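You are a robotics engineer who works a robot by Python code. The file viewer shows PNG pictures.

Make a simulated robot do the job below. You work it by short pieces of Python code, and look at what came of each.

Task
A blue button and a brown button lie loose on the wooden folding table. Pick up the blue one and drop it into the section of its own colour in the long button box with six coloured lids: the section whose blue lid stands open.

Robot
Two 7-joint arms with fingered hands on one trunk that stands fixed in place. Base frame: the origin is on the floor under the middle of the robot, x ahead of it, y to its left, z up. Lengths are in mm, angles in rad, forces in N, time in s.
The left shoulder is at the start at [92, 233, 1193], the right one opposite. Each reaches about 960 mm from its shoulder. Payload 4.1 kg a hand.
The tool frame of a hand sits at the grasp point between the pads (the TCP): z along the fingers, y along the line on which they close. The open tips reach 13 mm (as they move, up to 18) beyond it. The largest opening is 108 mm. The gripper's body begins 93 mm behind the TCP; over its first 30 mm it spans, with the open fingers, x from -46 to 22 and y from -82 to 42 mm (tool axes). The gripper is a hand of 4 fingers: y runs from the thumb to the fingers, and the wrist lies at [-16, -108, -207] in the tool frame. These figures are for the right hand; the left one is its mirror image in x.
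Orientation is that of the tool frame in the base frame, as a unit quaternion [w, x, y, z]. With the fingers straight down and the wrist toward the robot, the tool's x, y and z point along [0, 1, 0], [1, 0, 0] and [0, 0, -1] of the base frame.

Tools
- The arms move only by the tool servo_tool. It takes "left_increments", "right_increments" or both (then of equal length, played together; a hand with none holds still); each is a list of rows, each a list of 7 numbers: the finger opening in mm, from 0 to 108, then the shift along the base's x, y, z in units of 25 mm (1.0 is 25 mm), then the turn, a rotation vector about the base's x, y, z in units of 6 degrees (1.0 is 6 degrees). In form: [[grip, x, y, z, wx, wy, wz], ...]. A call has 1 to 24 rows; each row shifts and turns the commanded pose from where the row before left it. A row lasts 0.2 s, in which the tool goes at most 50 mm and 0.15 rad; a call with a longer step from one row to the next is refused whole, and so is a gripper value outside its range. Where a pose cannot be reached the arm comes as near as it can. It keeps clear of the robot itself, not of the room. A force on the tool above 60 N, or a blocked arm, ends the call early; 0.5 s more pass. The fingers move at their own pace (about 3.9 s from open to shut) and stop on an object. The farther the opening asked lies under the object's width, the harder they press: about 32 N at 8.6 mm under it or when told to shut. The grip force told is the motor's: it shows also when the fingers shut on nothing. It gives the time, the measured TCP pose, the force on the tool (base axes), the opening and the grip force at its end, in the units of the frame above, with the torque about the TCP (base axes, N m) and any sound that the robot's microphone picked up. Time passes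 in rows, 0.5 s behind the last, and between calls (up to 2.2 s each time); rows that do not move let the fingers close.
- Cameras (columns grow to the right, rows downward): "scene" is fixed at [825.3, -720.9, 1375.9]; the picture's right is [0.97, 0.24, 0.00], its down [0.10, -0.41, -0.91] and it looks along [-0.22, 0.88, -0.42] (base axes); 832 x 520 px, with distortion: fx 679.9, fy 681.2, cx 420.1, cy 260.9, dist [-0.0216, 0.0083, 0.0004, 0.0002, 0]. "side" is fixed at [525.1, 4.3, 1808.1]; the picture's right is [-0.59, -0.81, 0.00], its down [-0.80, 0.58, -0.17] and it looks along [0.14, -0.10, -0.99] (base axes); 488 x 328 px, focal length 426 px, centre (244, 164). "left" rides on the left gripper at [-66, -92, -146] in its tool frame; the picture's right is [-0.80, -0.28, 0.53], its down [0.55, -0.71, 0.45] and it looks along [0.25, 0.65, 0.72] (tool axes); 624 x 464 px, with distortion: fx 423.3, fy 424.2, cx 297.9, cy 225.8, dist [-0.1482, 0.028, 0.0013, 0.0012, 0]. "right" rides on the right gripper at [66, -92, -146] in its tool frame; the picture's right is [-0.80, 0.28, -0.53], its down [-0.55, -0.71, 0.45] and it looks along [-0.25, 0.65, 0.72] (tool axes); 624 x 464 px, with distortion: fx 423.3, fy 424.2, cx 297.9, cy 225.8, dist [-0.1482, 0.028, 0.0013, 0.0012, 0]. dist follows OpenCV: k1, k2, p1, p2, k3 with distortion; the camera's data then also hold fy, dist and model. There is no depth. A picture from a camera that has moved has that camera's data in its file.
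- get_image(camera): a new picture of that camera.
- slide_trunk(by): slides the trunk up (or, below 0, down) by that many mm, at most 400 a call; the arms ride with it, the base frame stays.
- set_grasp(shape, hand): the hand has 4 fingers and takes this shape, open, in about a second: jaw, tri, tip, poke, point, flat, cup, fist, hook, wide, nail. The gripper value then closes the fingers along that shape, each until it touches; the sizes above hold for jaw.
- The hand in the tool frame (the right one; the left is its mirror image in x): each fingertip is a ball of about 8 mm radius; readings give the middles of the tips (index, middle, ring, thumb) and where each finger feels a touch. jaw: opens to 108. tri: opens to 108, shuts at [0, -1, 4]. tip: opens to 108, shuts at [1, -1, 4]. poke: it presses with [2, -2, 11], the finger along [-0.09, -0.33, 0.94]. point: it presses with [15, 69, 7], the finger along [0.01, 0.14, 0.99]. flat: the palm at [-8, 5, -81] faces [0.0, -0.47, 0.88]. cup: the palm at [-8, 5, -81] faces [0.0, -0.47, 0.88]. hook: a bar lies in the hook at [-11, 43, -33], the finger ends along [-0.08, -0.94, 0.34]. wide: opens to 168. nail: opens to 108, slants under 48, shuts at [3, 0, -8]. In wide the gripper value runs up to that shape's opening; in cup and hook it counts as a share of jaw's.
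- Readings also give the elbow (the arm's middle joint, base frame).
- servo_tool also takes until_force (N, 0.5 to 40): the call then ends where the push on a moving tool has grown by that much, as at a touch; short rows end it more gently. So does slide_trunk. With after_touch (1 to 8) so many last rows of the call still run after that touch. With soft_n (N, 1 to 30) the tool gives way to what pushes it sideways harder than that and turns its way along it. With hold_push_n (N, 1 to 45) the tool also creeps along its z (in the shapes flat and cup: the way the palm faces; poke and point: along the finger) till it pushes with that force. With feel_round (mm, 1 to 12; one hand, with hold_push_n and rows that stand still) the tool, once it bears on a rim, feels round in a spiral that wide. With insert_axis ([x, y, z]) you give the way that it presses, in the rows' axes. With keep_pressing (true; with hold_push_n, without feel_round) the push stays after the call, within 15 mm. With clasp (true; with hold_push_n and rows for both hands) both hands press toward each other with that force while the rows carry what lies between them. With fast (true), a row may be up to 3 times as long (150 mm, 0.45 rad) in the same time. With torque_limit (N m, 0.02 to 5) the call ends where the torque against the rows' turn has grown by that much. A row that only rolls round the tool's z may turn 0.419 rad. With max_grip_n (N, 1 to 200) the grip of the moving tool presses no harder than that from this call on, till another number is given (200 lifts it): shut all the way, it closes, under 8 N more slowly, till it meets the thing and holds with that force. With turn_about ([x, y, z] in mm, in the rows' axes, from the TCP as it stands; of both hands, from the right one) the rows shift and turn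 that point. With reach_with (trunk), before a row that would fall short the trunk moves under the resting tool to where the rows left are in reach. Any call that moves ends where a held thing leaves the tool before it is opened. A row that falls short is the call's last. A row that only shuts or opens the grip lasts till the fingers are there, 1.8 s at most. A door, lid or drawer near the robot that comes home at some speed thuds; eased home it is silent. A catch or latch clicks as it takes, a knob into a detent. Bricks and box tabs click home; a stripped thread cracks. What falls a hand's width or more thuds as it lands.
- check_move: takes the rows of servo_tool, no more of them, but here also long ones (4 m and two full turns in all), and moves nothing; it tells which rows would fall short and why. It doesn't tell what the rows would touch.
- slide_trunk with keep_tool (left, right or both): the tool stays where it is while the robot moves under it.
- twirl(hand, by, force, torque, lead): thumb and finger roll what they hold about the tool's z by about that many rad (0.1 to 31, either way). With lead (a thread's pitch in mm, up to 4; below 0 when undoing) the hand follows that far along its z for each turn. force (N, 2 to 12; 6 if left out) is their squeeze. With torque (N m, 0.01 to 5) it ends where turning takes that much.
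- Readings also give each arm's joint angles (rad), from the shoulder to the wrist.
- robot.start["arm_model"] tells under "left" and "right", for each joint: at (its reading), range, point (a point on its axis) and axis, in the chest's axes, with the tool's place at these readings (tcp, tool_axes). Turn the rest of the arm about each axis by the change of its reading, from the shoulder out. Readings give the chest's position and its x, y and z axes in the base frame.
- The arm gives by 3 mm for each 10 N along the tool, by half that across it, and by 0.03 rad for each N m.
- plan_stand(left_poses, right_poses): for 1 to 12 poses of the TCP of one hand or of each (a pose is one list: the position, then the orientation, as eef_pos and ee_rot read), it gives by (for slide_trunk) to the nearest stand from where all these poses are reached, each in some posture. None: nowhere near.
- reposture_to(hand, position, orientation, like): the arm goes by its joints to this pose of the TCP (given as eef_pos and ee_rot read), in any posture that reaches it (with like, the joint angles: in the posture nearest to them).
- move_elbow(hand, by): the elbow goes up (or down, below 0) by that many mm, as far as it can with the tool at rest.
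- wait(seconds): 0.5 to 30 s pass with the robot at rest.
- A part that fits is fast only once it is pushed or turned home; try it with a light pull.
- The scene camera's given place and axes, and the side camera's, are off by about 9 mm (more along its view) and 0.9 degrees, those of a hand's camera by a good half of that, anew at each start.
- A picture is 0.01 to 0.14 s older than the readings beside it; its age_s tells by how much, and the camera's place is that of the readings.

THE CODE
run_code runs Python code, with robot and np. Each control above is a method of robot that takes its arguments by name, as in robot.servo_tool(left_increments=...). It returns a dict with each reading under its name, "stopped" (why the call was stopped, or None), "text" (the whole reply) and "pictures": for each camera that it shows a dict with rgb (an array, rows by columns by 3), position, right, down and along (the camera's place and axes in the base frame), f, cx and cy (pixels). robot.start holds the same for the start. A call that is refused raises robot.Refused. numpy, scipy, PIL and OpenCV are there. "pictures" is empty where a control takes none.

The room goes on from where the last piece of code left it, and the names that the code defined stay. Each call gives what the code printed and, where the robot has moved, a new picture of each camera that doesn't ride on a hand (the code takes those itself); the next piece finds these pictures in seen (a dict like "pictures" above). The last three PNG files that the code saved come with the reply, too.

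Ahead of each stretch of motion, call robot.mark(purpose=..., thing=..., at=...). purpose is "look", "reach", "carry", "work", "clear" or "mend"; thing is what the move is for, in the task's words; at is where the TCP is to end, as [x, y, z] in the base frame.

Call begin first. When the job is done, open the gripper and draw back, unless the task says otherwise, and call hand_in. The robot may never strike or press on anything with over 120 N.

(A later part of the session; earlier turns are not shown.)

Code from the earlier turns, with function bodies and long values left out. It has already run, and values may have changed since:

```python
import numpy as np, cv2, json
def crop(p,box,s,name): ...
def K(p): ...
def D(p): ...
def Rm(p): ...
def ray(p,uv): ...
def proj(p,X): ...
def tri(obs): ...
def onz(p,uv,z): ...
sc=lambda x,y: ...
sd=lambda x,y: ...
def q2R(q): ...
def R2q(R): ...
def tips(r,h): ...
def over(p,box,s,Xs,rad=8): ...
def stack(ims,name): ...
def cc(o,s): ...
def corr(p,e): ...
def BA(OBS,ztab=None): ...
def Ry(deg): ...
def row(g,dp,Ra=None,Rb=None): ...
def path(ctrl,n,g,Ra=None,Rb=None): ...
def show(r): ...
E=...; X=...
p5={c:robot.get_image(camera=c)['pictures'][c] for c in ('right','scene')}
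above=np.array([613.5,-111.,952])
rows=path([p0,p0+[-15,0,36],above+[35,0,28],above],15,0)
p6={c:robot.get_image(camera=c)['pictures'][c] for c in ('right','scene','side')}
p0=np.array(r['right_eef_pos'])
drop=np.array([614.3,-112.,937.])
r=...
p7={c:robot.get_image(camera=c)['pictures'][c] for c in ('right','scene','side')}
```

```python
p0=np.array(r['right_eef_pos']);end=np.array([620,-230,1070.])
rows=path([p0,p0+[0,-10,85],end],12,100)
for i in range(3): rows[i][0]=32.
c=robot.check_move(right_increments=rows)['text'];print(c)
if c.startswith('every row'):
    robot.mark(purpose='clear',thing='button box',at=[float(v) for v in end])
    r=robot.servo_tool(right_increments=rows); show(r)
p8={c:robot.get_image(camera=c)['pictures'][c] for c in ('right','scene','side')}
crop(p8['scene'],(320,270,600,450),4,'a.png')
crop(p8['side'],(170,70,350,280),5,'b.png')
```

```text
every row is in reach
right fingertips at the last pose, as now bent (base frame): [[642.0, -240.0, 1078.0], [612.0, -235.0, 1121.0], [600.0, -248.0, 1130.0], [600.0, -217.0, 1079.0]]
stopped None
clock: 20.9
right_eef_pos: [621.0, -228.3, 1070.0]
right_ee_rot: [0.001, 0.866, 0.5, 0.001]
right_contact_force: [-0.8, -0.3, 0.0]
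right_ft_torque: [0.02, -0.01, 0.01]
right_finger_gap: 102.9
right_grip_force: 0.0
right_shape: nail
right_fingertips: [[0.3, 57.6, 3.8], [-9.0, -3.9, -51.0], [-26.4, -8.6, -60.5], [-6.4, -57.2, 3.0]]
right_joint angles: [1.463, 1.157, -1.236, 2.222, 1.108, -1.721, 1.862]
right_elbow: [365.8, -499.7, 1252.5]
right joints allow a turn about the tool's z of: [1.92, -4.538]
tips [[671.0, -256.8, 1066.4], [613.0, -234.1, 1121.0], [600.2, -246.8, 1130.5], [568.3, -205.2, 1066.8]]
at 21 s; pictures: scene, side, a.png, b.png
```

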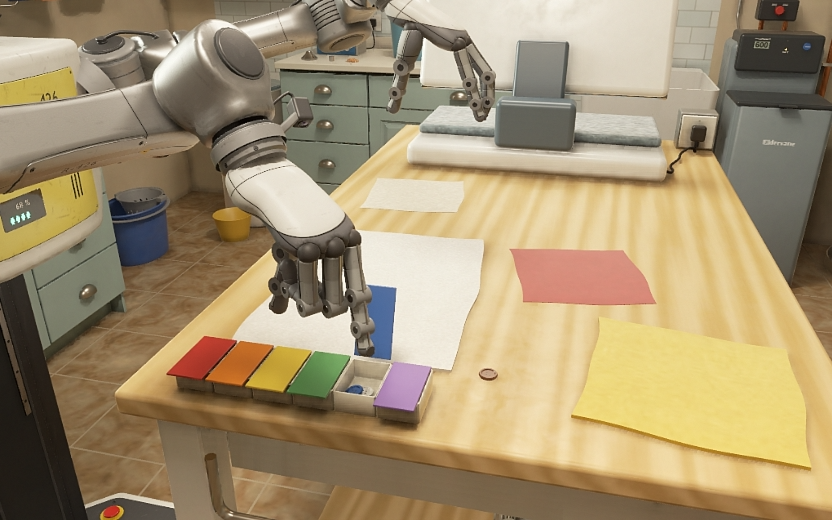

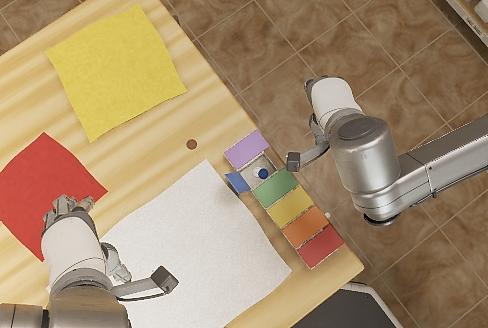

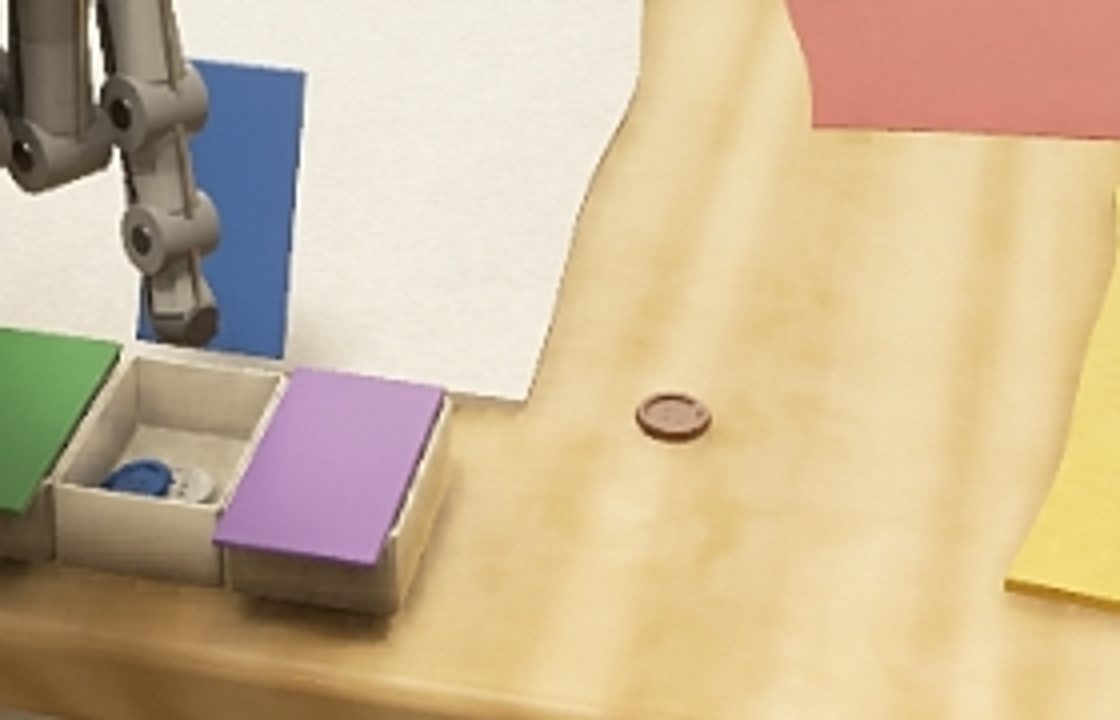

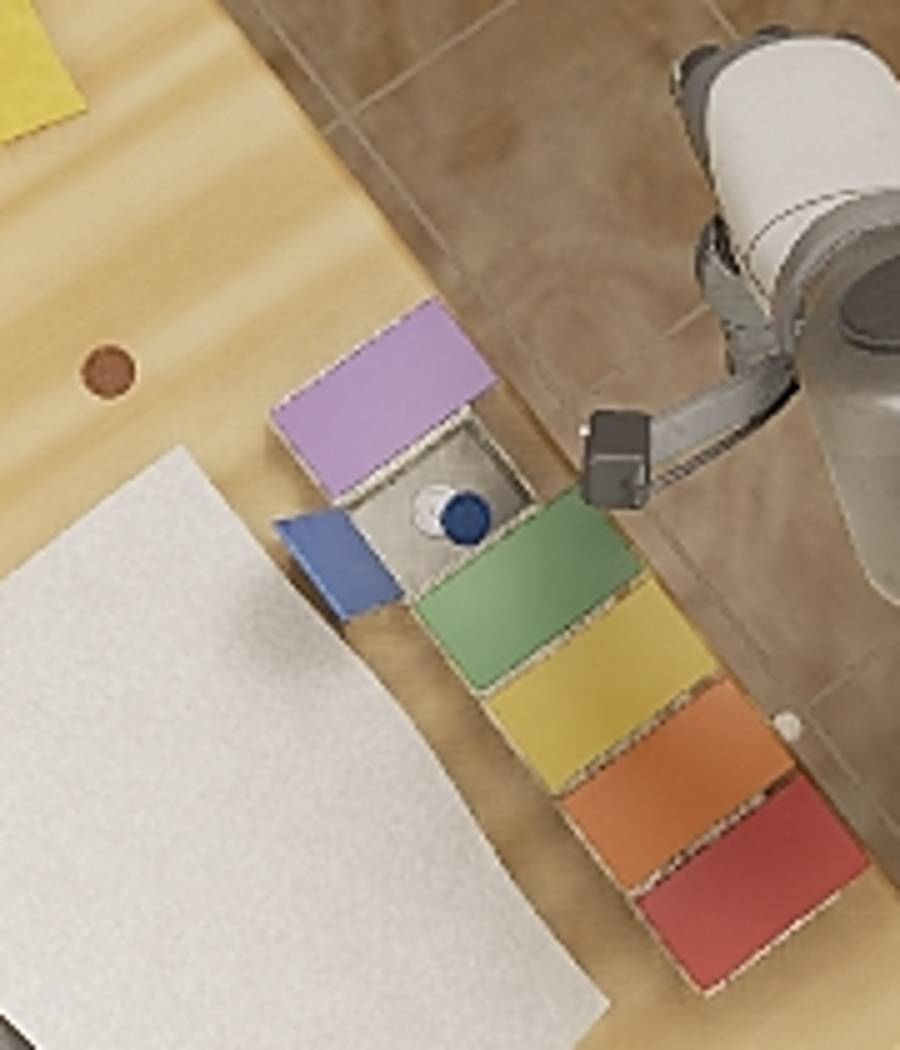

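Request:
hand_in()

```text
Handed in.
```

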